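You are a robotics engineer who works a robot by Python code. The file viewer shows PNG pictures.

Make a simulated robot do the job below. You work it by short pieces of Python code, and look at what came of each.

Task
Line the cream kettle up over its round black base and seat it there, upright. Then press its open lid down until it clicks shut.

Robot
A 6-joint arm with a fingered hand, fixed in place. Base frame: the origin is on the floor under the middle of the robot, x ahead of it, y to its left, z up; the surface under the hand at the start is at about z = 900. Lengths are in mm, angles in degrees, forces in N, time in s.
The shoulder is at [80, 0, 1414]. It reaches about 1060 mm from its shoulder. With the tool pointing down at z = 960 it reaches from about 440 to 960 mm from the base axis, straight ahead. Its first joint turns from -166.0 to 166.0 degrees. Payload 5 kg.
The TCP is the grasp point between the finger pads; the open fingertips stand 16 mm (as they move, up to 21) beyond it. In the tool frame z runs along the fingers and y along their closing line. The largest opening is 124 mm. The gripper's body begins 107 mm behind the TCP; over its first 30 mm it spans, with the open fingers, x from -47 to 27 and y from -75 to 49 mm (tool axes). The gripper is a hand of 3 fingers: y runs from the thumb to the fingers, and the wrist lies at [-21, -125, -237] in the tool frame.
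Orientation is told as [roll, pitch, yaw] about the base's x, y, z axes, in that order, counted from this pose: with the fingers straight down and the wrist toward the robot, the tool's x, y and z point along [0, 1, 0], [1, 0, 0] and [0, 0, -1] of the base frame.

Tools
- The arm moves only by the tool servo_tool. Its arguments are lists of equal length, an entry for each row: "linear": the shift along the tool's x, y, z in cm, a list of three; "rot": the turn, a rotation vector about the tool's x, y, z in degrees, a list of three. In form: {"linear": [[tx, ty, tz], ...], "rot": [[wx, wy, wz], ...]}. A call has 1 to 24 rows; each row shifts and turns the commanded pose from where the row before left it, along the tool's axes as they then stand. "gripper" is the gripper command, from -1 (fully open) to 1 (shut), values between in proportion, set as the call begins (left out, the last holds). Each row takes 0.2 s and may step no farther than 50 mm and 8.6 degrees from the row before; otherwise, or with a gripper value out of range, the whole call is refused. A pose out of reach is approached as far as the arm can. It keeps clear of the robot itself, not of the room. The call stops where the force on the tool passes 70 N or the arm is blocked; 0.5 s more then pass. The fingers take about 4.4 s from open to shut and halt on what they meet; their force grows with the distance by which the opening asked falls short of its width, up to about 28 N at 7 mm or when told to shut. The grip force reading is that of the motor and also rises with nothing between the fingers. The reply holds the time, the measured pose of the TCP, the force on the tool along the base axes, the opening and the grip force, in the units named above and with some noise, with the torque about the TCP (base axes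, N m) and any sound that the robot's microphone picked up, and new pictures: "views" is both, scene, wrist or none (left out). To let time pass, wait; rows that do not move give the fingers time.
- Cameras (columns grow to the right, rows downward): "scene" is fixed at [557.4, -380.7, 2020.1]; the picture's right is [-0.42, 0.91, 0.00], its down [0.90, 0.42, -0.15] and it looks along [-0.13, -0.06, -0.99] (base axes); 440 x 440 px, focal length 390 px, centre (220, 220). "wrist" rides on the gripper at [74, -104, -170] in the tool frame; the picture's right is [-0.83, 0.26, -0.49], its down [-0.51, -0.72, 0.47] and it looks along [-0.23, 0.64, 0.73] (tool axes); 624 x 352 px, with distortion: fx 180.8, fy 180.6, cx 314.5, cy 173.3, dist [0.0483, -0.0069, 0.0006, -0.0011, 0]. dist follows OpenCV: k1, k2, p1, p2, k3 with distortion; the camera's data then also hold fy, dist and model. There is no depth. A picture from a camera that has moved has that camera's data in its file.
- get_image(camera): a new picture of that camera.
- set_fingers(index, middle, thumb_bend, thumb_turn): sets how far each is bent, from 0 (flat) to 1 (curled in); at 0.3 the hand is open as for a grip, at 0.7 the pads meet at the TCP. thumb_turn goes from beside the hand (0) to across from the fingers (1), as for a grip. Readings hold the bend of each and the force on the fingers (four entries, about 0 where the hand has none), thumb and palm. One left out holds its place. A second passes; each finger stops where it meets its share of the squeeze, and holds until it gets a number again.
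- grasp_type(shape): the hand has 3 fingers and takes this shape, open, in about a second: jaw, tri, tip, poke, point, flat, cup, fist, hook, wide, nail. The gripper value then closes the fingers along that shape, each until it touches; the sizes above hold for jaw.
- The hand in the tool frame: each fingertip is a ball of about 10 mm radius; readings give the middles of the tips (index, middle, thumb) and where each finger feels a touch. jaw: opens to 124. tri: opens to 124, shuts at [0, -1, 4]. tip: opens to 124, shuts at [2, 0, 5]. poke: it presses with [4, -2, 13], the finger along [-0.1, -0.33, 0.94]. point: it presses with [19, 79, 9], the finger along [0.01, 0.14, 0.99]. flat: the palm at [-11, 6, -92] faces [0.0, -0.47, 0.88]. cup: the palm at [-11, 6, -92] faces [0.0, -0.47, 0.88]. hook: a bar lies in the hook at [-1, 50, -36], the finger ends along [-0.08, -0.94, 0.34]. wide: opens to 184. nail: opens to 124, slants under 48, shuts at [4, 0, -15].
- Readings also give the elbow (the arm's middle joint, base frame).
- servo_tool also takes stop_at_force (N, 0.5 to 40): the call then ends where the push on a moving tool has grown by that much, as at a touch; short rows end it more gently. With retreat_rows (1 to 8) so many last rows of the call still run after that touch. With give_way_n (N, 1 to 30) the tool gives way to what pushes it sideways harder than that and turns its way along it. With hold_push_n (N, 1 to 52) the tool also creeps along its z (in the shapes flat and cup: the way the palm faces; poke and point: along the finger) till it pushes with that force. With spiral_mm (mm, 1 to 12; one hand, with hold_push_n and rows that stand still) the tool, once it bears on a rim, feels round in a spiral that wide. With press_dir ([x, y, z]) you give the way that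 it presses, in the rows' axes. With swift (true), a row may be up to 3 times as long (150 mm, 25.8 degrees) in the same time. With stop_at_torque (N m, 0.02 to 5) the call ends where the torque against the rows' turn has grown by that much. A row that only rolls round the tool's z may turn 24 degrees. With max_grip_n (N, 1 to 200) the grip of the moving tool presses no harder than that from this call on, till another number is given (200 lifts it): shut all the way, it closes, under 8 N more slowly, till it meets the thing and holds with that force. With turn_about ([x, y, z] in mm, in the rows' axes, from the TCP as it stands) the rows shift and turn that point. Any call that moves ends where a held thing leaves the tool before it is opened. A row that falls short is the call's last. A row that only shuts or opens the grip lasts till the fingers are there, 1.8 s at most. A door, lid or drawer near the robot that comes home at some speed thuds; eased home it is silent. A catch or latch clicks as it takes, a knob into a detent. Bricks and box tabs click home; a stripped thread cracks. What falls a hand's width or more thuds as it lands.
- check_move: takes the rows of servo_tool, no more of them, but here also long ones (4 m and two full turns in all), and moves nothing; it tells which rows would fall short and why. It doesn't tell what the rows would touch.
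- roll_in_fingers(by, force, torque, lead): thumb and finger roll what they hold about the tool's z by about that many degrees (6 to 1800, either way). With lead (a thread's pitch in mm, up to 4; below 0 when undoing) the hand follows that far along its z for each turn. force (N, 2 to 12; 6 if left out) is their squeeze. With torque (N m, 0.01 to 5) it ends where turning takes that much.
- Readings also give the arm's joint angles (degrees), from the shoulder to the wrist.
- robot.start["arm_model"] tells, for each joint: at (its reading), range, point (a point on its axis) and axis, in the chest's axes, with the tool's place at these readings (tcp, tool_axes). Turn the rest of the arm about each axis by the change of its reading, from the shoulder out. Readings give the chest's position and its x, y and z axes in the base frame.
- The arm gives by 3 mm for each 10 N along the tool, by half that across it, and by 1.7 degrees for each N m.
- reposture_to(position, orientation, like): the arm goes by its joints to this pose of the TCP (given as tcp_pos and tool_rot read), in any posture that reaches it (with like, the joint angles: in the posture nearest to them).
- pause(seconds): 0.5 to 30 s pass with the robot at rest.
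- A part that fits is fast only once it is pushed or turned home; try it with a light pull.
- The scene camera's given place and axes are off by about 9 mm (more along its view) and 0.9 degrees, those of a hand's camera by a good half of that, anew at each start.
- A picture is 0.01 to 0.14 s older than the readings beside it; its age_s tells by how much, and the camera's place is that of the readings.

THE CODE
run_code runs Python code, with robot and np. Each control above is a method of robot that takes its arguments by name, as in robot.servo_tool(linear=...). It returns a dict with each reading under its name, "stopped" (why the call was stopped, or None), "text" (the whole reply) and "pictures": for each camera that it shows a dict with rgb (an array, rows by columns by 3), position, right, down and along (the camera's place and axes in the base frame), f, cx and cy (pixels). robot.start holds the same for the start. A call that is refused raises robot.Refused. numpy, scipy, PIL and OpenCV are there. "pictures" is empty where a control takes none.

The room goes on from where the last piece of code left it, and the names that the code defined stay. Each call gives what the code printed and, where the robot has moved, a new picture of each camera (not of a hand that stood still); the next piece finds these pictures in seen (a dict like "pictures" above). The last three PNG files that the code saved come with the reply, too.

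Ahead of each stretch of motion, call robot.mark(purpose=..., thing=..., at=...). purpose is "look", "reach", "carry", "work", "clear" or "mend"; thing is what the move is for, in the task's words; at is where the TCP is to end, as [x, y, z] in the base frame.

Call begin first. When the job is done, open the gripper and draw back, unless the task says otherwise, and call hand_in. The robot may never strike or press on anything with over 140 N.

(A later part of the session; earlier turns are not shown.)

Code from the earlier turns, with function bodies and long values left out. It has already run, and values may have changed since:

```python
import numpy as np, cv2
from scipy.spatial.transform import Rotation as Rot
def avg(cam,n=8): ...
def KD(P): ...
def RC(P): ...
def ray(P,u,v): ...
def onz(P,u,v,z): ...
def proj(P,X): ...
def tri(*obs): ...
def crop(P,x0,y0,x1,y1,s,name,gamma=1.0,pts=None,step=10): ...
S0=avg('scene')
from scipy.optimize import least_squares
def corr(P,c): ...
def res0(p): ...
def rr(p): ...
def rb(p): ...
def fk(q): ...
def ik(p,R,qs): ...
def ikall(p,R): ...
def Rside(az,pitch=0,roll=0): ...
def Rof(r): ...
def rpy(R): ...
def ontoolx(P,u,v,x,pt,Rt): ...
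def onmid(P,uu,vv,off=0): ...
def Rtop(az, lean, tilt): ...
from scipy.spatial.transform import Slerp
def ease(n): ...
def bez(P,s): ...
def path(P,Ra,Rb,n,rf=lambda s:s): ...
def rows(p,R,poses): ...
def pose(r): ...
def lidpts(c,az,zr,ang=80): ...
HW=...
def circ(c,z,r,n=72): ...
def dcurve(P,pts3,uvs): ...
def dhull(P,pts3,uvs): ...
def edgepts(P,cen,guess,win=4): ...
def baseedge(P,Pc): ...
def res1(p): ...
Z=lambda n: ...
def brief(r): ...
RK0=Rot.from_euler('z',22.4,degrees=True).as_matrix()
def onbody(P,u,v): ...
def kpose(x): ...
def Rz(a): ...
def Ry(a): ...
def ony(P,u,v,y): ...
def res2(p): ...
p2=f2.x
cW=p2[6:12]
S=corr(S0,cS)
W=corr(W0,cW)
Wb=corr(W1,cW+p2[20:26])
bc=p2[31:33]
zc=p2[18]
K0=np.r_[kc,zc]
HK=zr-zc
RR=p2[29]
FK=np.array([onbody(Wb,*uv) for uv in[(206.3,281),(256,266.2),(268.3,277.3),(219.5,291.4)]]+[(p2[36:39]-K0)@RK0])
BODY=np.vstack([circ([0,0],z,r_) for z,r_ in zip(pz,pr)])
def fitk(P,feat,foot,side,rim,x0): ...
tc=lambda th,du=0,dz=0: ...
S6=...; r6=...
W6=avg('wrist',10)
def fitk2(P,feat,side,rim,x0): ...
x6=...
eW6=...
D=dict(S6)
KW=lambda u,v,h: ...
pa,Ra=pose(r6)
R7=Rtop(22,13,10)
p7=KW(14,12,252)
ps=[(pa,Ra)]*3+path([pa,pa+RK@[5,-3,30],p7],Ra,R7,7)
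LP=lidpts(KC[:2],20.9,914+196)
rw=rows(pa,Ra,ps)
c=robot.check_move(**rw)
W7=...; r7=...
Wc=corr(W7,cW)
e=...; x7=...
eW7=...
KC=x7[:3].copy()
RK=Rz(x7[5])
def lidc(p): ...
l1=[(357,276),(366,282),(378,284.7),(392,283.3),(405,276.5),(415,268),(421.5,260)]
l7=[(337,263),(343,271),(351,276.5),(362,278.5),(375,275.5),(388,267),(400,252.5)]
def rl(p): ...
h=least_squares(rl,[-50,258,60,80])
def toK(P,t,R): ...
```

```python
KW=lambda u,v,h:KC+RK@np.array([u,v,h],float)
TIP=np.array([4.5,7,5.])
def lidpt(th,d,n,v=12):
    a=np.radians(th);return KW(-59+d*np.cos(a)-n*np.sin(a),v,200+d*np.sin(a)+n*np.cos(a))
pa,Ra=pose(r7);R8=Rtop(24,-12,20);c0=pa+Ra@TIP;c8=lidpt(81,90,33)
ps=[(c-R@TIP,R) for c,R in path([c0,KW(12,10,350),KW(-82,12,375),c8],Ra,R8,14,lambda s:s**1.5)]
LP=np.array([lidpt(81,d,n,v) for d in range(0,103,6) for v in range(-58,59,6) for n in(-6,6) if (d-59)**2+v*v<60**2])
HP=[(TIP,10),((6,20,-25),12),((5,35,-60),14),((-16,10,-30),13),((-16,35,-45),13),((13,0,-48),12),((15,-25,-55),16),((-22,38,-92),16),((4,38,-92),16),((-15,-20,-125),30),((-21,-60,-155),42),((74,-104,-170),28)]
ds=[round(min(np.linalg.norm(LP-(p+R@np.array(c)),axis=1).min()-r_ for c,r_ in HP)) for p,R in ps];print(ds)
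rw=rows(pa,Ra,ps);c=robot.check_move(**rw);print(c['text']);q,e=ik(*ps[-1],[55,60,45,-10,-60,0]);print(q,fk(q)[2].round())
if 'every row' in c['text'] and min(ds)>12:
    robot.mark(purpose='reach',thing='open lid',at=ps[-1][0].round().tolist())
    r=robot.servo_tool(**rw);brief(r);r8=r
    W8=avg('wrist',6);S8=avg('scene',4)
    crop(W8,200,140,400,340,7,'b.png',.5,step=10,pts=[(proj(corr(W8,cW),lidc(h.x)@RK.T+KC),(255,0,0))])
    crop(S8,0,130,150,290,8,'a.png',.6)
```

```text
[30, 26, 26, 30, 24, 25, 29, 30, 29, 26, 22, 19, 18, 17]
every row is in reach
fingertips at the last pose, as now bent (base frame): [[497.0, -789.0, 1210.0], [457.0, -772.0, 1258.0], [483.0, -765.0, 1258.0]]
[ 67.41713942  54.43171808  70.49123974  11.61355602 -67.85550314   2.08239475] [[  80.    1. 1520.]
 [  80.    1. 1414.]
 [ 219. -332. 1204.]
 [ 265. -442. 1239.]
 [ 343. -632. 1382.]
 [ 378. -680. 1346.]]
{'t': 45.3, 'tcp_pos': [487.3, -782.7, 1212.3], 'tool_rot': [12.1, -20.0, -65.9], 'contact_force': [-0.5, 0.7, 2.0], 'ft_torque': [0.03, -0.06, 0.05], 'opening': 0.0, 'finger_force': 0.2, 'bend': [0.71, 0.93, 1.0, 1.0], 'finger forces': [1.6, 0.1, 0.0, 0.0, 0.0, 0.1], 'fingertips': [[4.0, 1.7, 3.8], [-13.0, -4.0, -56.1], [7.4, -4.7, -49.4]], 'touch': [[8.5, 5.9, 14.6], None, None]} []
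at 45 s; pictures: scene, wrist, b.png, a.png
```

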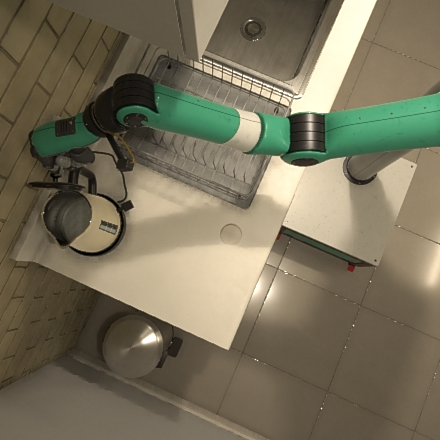

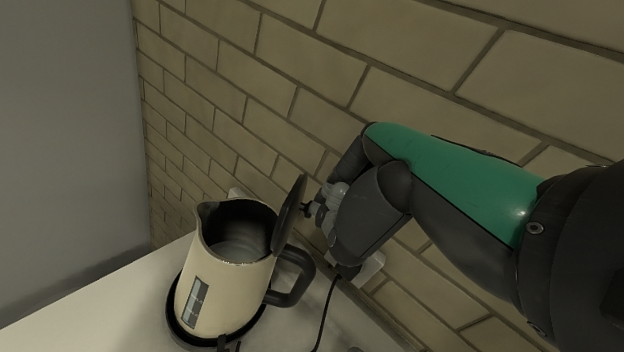

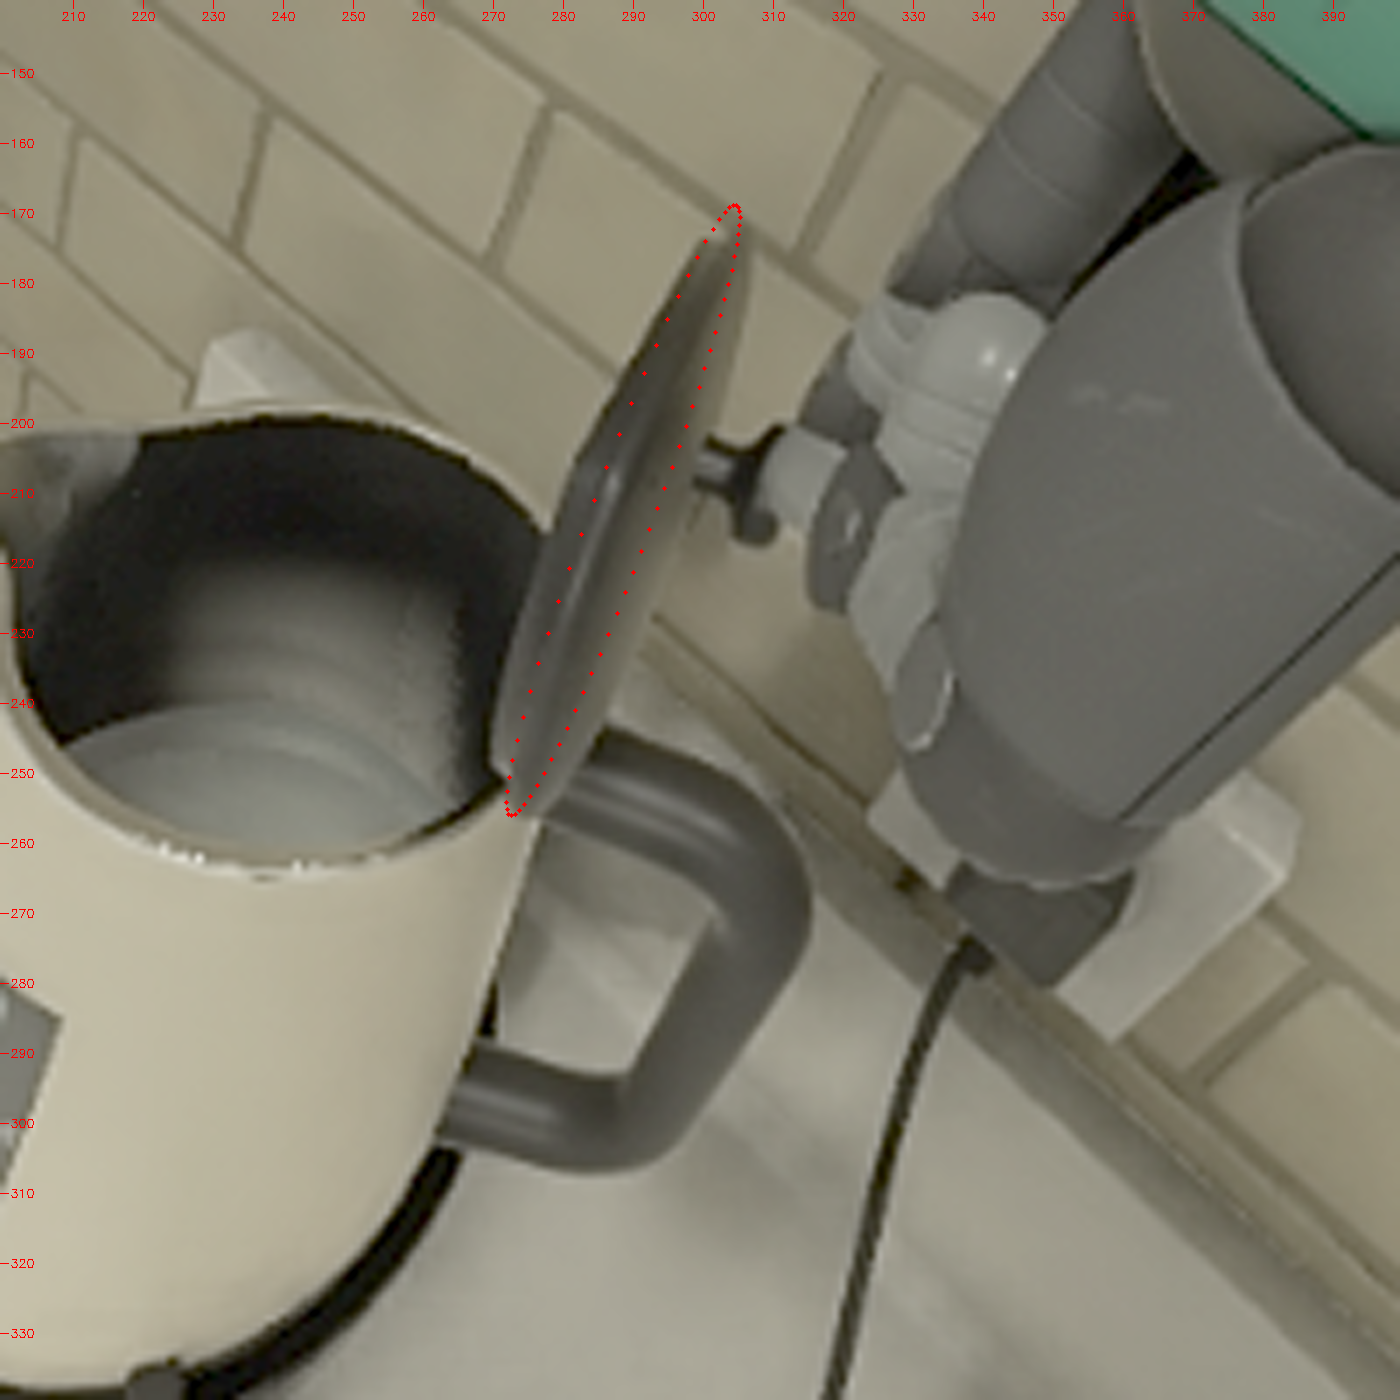

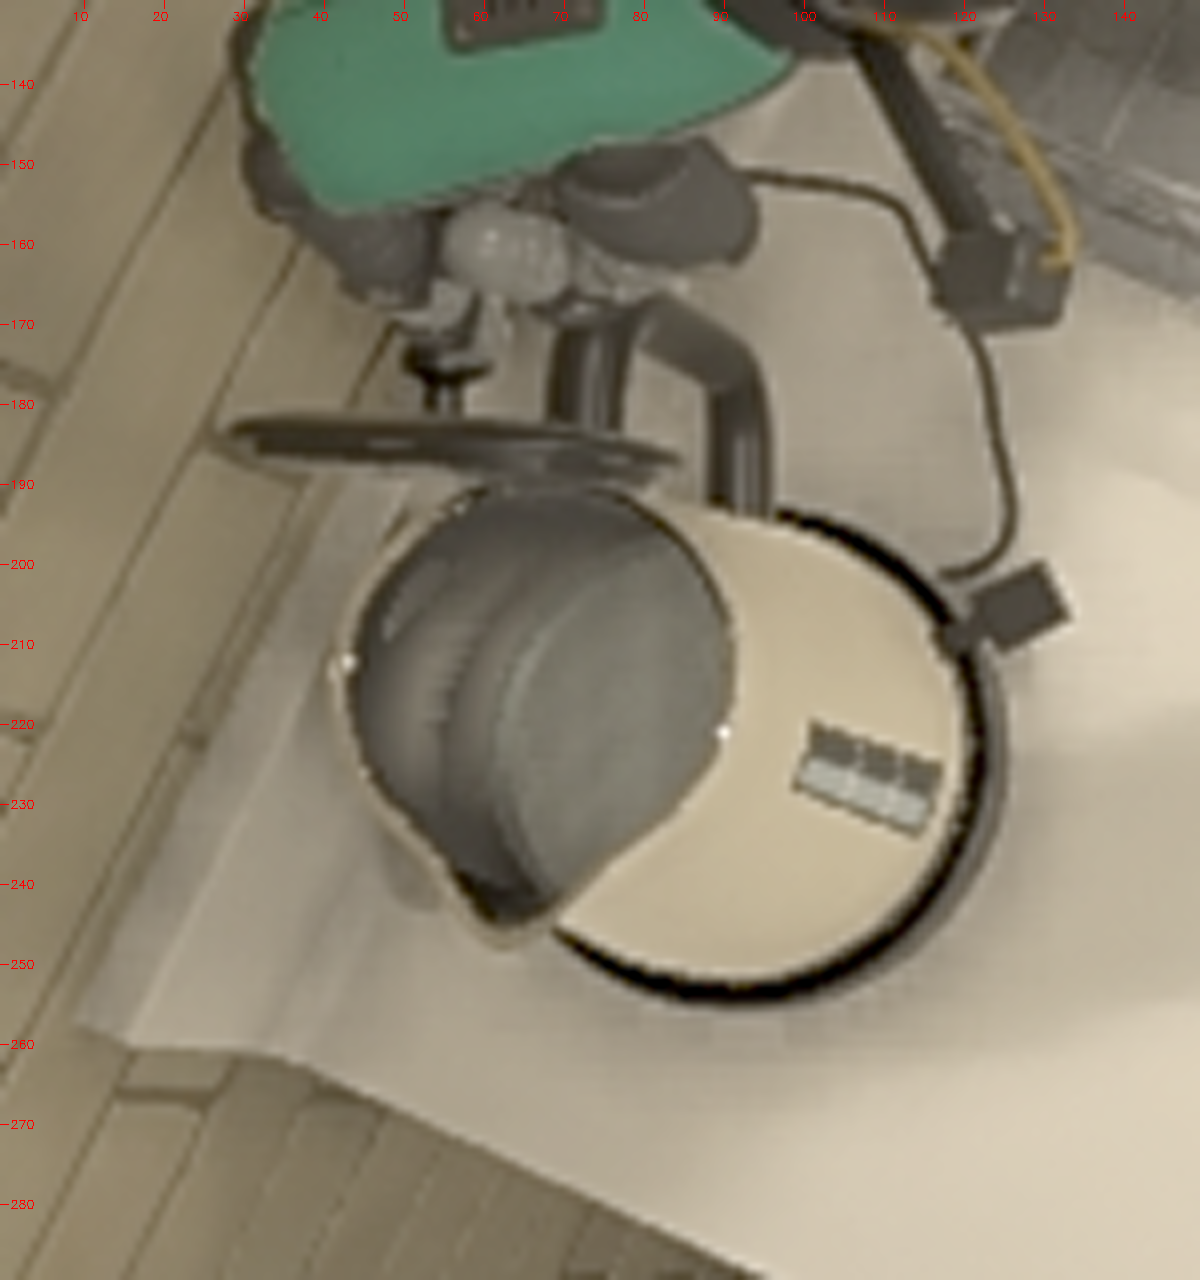

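```python
pa,Ra=pose(r8);TIP=np.array([4,1.5,3.8])
def inlid(X,th=81):
    u,v,hh=RK.T@(X-KC);a=np.radians(th);return np.round([u,v,hh,(u+59)*np.cos(a)+(hh-200)*np.sin(a),-(u+59)*np.sin(a)+(hh-200)*np.cos(a)],1)
print('tip',inlid(pa+Ra@TIP),'touch',inlid(pa+Ra@np.array(r8['touch'][0])))
W8c=corr(W8,cW)
X,e=tri((S,55.3,174.5),(W8c,309,209));print('knob',inlid(X),e)
X,e=tri((S,55,180.5),(W8c,300,206));print('knob neck',inlid(X),e)
print(proj(W8c,pa+Ra@TIP),proj(S,pa+Ra@TIP))
```

```text
tip [-78.7  16.3 294.4  90.2  34.2] touch [-71.6   9.2 286.9  83.9  26. ]
knob [-71.1   2.6 276.5  73.7  23.9] [1.3, 1.3]
knob neck [-58.6   2.1 273.9  73.1  11.2] [1.6, 1.6]
[[316.80180627 208.59656594]] [[ 58.49750422 168.50482371]]
at 45 s; pictures: none, as the robot has not moved
```

```python
R9=Rtop(28,-4,20);sl=Slerp([0,1],Rot.from_matrix([Ra,R9]))
cs=[(lidpt(81,91,33,20),0),(lidpt(81,90,29,25),0.01),(lidpt(81,88,23,29),0.03)]+[(lidpt(th,86,19,29),s) for th,s in zip(np.linspace(79,14,16),np.linspace(.07,1,16))]
ps=[(c-sl(s).as_matrix()@TIP,sl(s).as_matrix()) for c,s in cs]
pEnd=lidpt(0,86,12,29)-R9@TIP
c=robot.check_move(**rows(pa,Ra,ps+[(pEnd-[0,0,15],R9)]));print(c['text'])
if 'every row' in c['text']:
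    robot.mark(purpose='work',thing='open lid',at=pEnd.round().tolist())
    r=robot.servo_tool(**rows(pa,Ra,ps),stop_at_force=6);print(r['text']);r9=r
    p_,R_=pose(r);print(inlid(p_+R_@np.array(r['fingertips'][0]),14))
    W9=avg('wrist',4);S9=avg('scene',3)
    crop(W9,200,130,410,340,7,'b.png',.5,step=10)
```

```text
every row is in reach
fingertips at the last pose, as now bent (base frame): [[587.0, -733.0, 1111.0], [556.0, -720.0, 1164.0], [576.0, -712.0, 1160.0]]
t: 50.7
tcp_pos: [575.5, -734.3, 1155.9]
tool_rot: [3.5, -19.8, -61.9]
contact_force: [0.2, 0.3, 0.1]
ft_torque: [-0.04, 0.03, 0.01]
opening: 0.0
finger_force: 0.1
shape: poke
bend: [0.71, 0.93, 1.0, 1.0]
finger forces: [0.0, 0.0, 0.1, 0.0, 0.0, 0.0]
fingertips: [[4.0, 1.7, 3.8], [-13.0, -4.0, -56.1], [7.4, -4.7, -49.4]]
joint angles: [57.3, 51.2, 0.0, 69.0, -1.2, -63.3, 5.1]
elbow: [266.7, -290.5, 1182.5]
joints allow a turn about the tool's z of: [80.0, -70.0]
chest position: [0.3, -0.8, 1412.5]
chest axes: [[1.0, 0.0, -0.0001], [0.0, 1.0, 0.0], [0.0001, 0.0, 1.0]]
heard: click
[ 20.7  30.2 237.5  86.4  17.1]
at 51 s; pictures: scene, wrist, b.png
```

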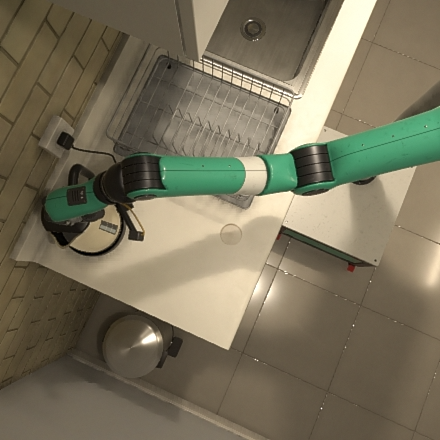

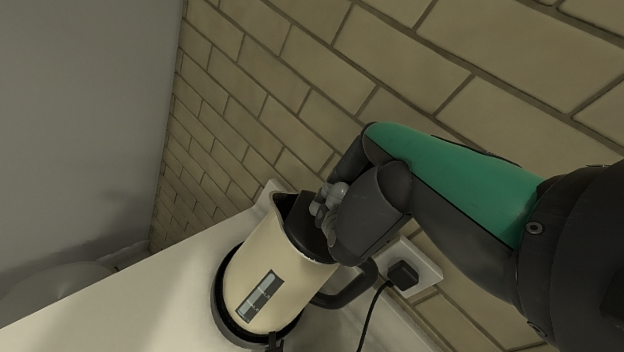

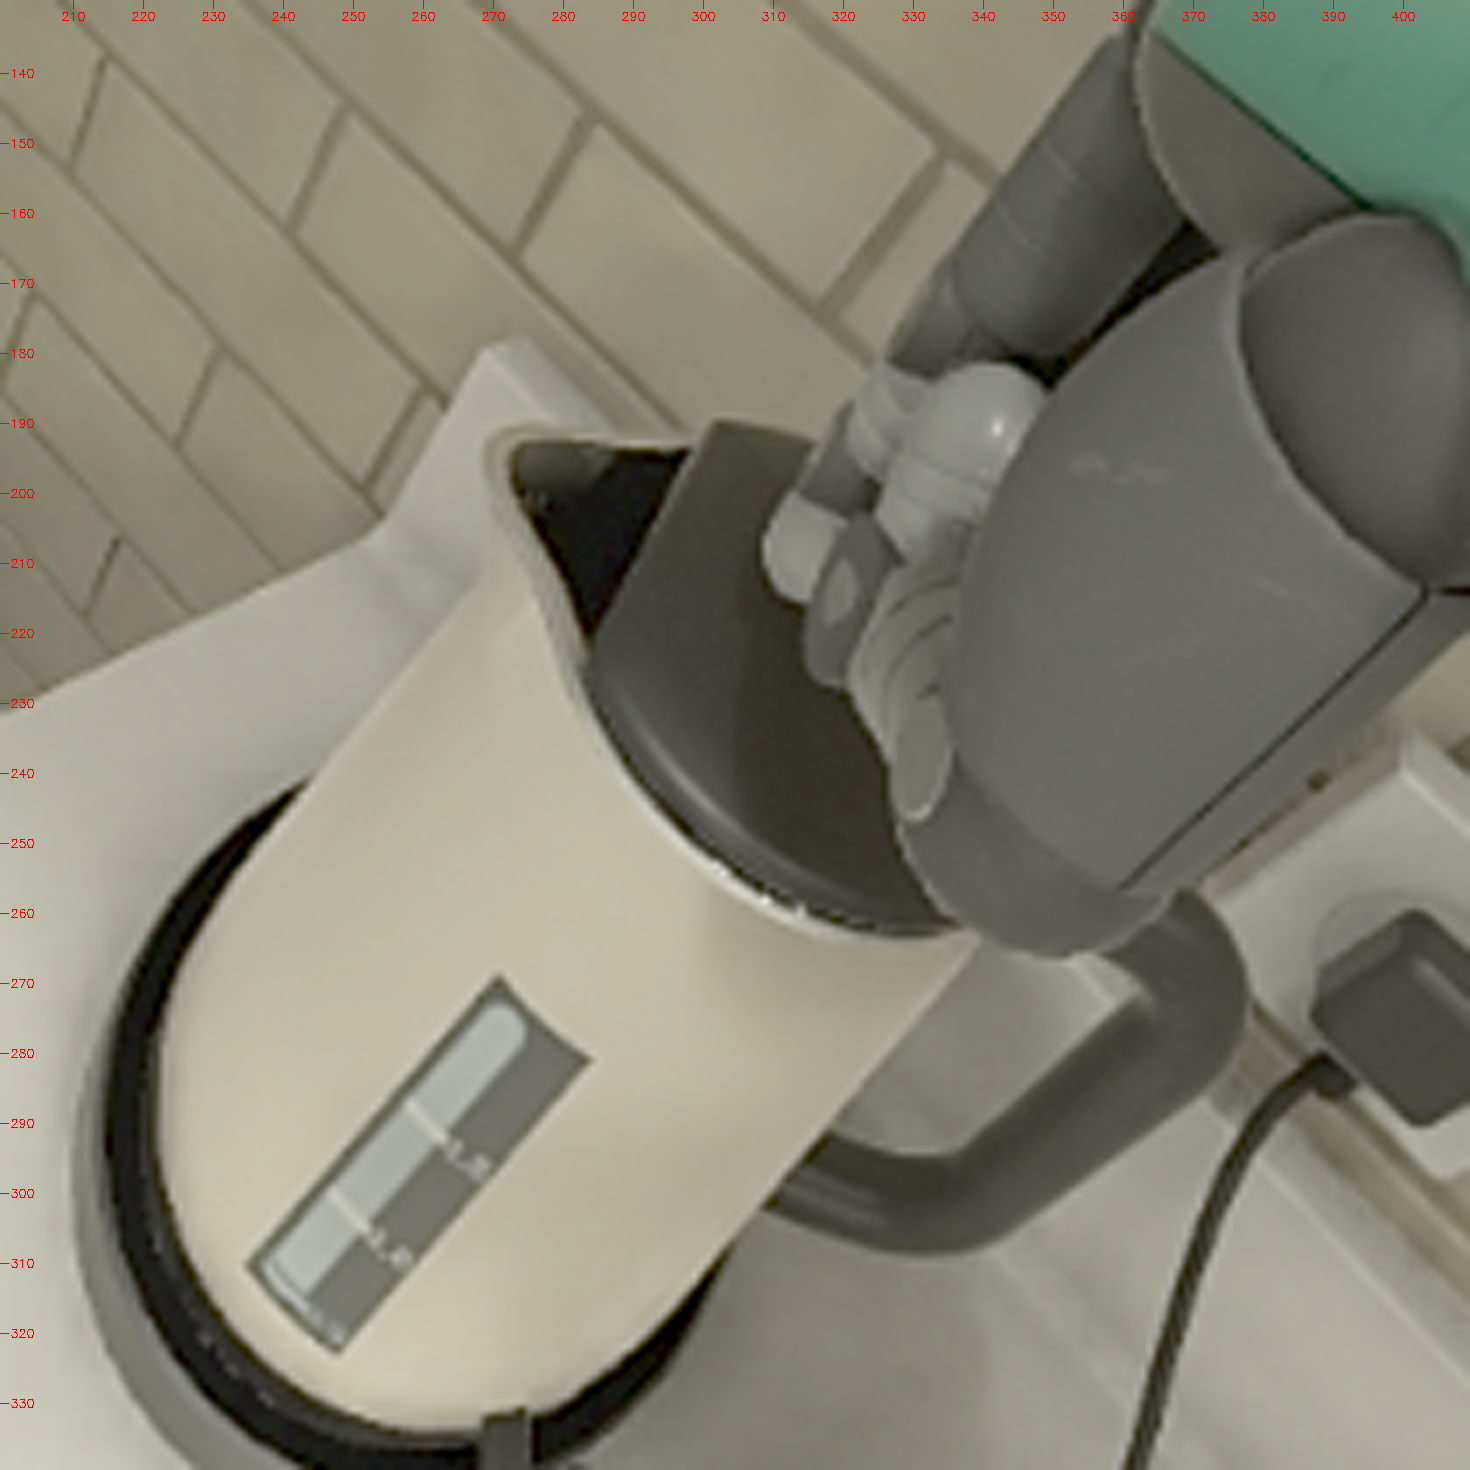

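```python
pa,Ra=pose(r9)
robot.mark(purpose='work',thing='lid',at=pEnd.round().tolist())
tgt=KW(26,28,203)-Ra@TIP
ps=[(pa+(tgt-pa)*s,Ra) for s in np.linspace(0,1,13)[1:]]
r=robot.servo_tool(**rows(pa,Ra,ps),stop_at_force=10);print(r['text']);r10=r
p_,R_=pose(r);print(inlid(p_+R_@np.array(r['fingertips'][0]),0))
W10=avg('wrist',4)
crop(W10,200,120,410,330,7,'b.png',.5,step=10)
```

```text
t: 53.7
tcp_pos: [578.8, -736.3, 1133.2]
tool_rot: [3.5, -20.4, -61.9]
contact_force: [0.4, 0.0, 1.1]
ft_torque: [0.02, 0.0, 0.0]
opening: 0.0
finger_force: 0.0
shape: poke
bend: [0.71, 0.93, 1.0, 1.0]
finger forces: [1.3, 0.1, 0.0, 0.0, 0.0, 0.0]
fingertips: [[4.0, 0.9, 3.7], [-13.0, -4.0, -56.1], [7.4, -4.7, -49.4]]
touch: [[-2.0, 4.1, 12.7], -, -]
joint angles: [57.0, 49.9, 0.0, 67.4, -1.5, -59.9, 5.5]
elbow: [268.0, -288.8, 1176.9]
joints allow a turn about the tool's z of: [70.0, -60.0]
chest position: [0.2, -0.8, 1412.5]
chest axes: [[1.0, 0.0, 0.0], [0.0, 1.0, 0.0], [0.0, 0.0, 1.0]]
stopped in row 12: the force on the tool changed by as much as was asked; the commanded pose now lies on the row's line, as far along as the tool got
[ 23.   27.9 214.6  82.   14.6]
at 54 s; pictures: scene, wrist, b.png
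```

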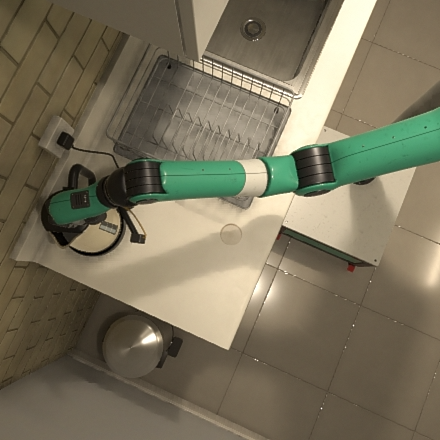

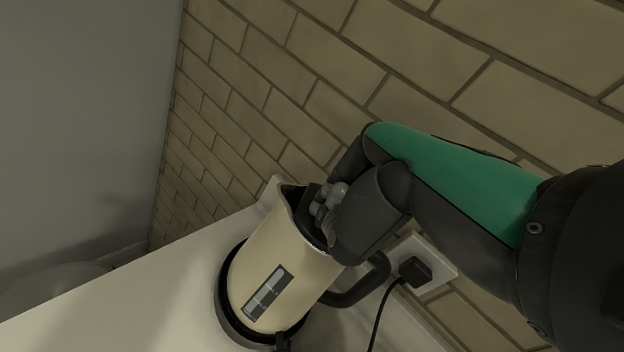

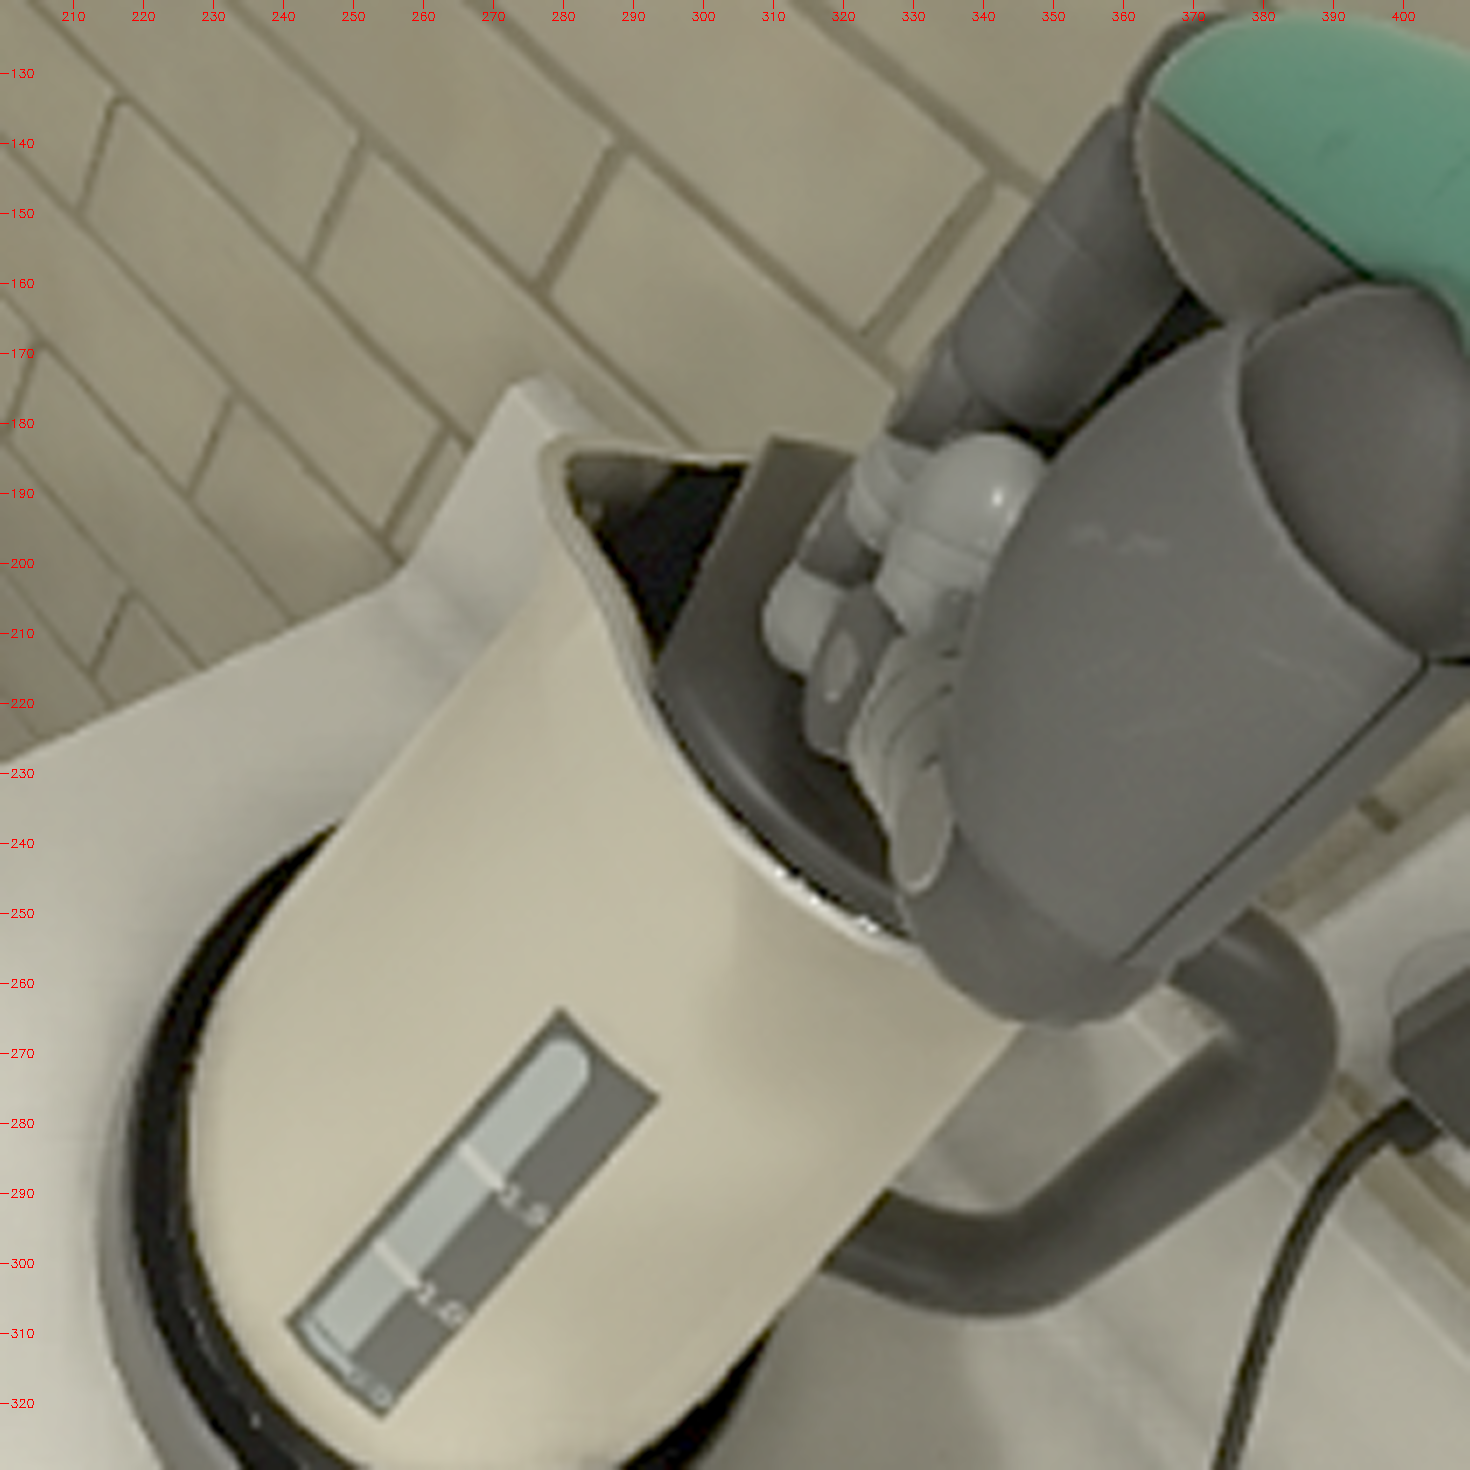

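```python
pa,Ra=pose(r10);pE=np.array([535,-620,1225.])
ps=path([pa,pa+[0,8,70],pE],Ra,Ra,9)
rw=rows(pa,Ra,ps);c=robot.check_move(**rw);print(c['text'])
if 'every row' in c['text']:
    robot.mark(purpose='clear',thing='cream kettle',at=pE.tolist())
    r=robot.servo_tool(**rw);brief(r)
    r=robot.grasp_type(shape='jaw');brief(r)
    W11=avg('wrist',8);S11=avg('scene',8)
    Wc=corr(W11,cW)
    crop(W11,220,170,400,330,8,'b.png',.5,step=10,pts=[(proj(Wc,np.r_[FK,circ([0,0],HK,RR,24)]@RK.T+KC),(255,0,0))])
    crop(S11,20,140,150,280,9,'a.png',.6,pts=[(proj(S,FK@RK.T+KC),(255,0,0))])
```

```text
every row is in reach
fingertips at the last pose, as now bent (base frame): [[540.0, -620.0, 1221.0], [510.0, -608.0, 1275.0], [530.0, -599.0, 1271.0]]
{'t': 55.9, 'tcp_pos': [534.8, -621.0, 1224.5], 'tool_rot': [3.5, -20.0, -62.0], 'contact_force': [0.7, 0.3, 0.1], 'ft_torque': [0.01, -0.01, -0.03], 'opening': 0.0, 'finger_force': 0.0, 'bend': [0.71, 0.93, 1.0, 1.0], 'finger forces': [0.0, 0.0, 0.0, 0.1, 0.0, 0.0], 'fingertips': [[3.4, 1.4, 3.9], [-13.0, -4.0, -56.1], [7.4, -4.7, -49.4]]} []
{'t': 56.8, 'tcp_pos': [534.5, -620.9, 1224.2], 'tool_rot': [3.4, -19.8, -61.8], 'contact_force': [-0.2, 0.4, 1.0], 'ft_torque': [0.0, 0.01, 0.0], 'opening': 115.2, 'finger_force': 0.1, 'bend': [0.33, 0.33, 0.34, 0.98], 'finger forces': [0.0, 0.1, 0.0, 0.0, 0.0, 0.0], 'fingertips': [[5.3, 64.6, 5.9], [-15.2, 66.8, 6.1], [1.4, -67.8, 2.5]]} []
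at 60 s; pictures: scene, wrist, b.png, a.png
```

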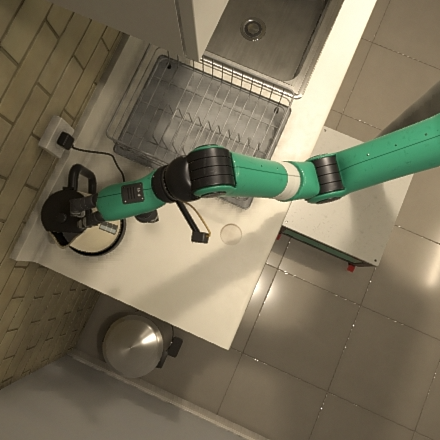

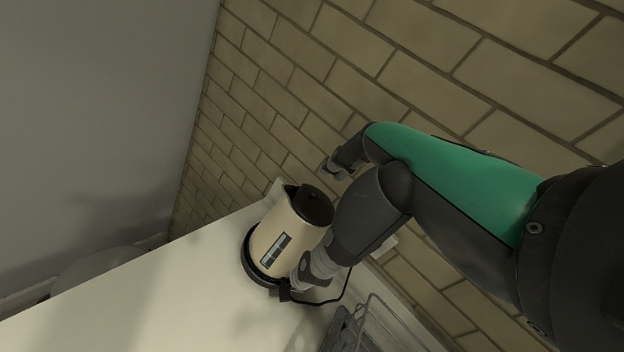

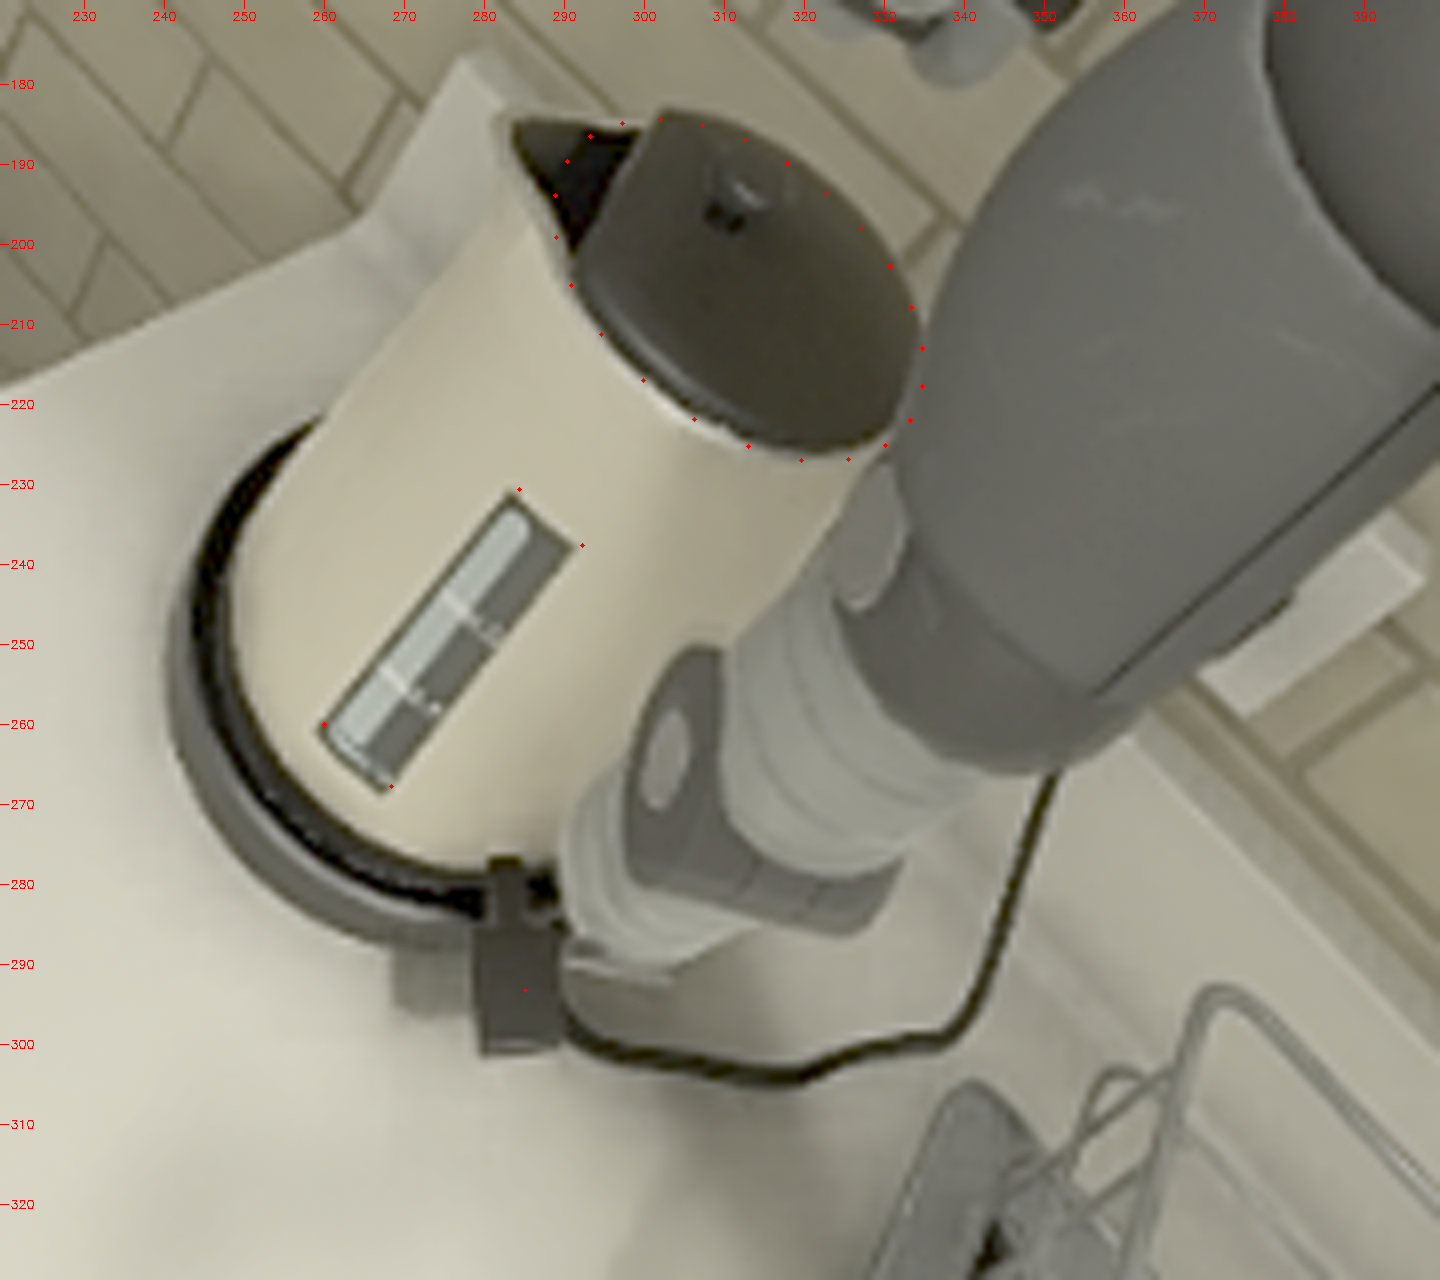

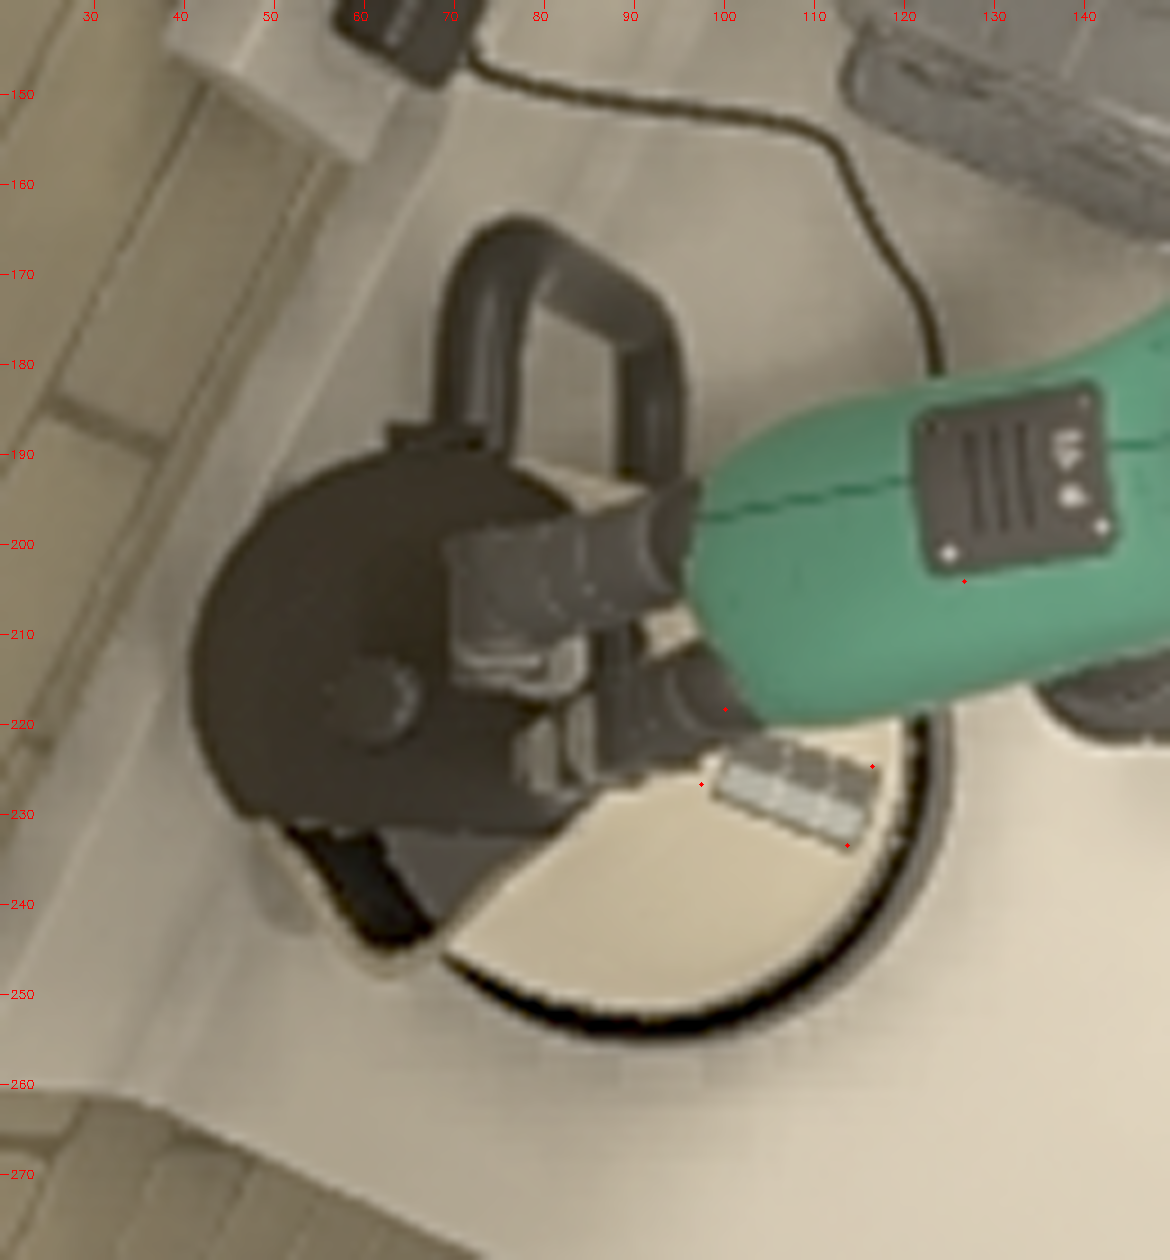

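Request:
hand_in()

```text
Handed in.
```

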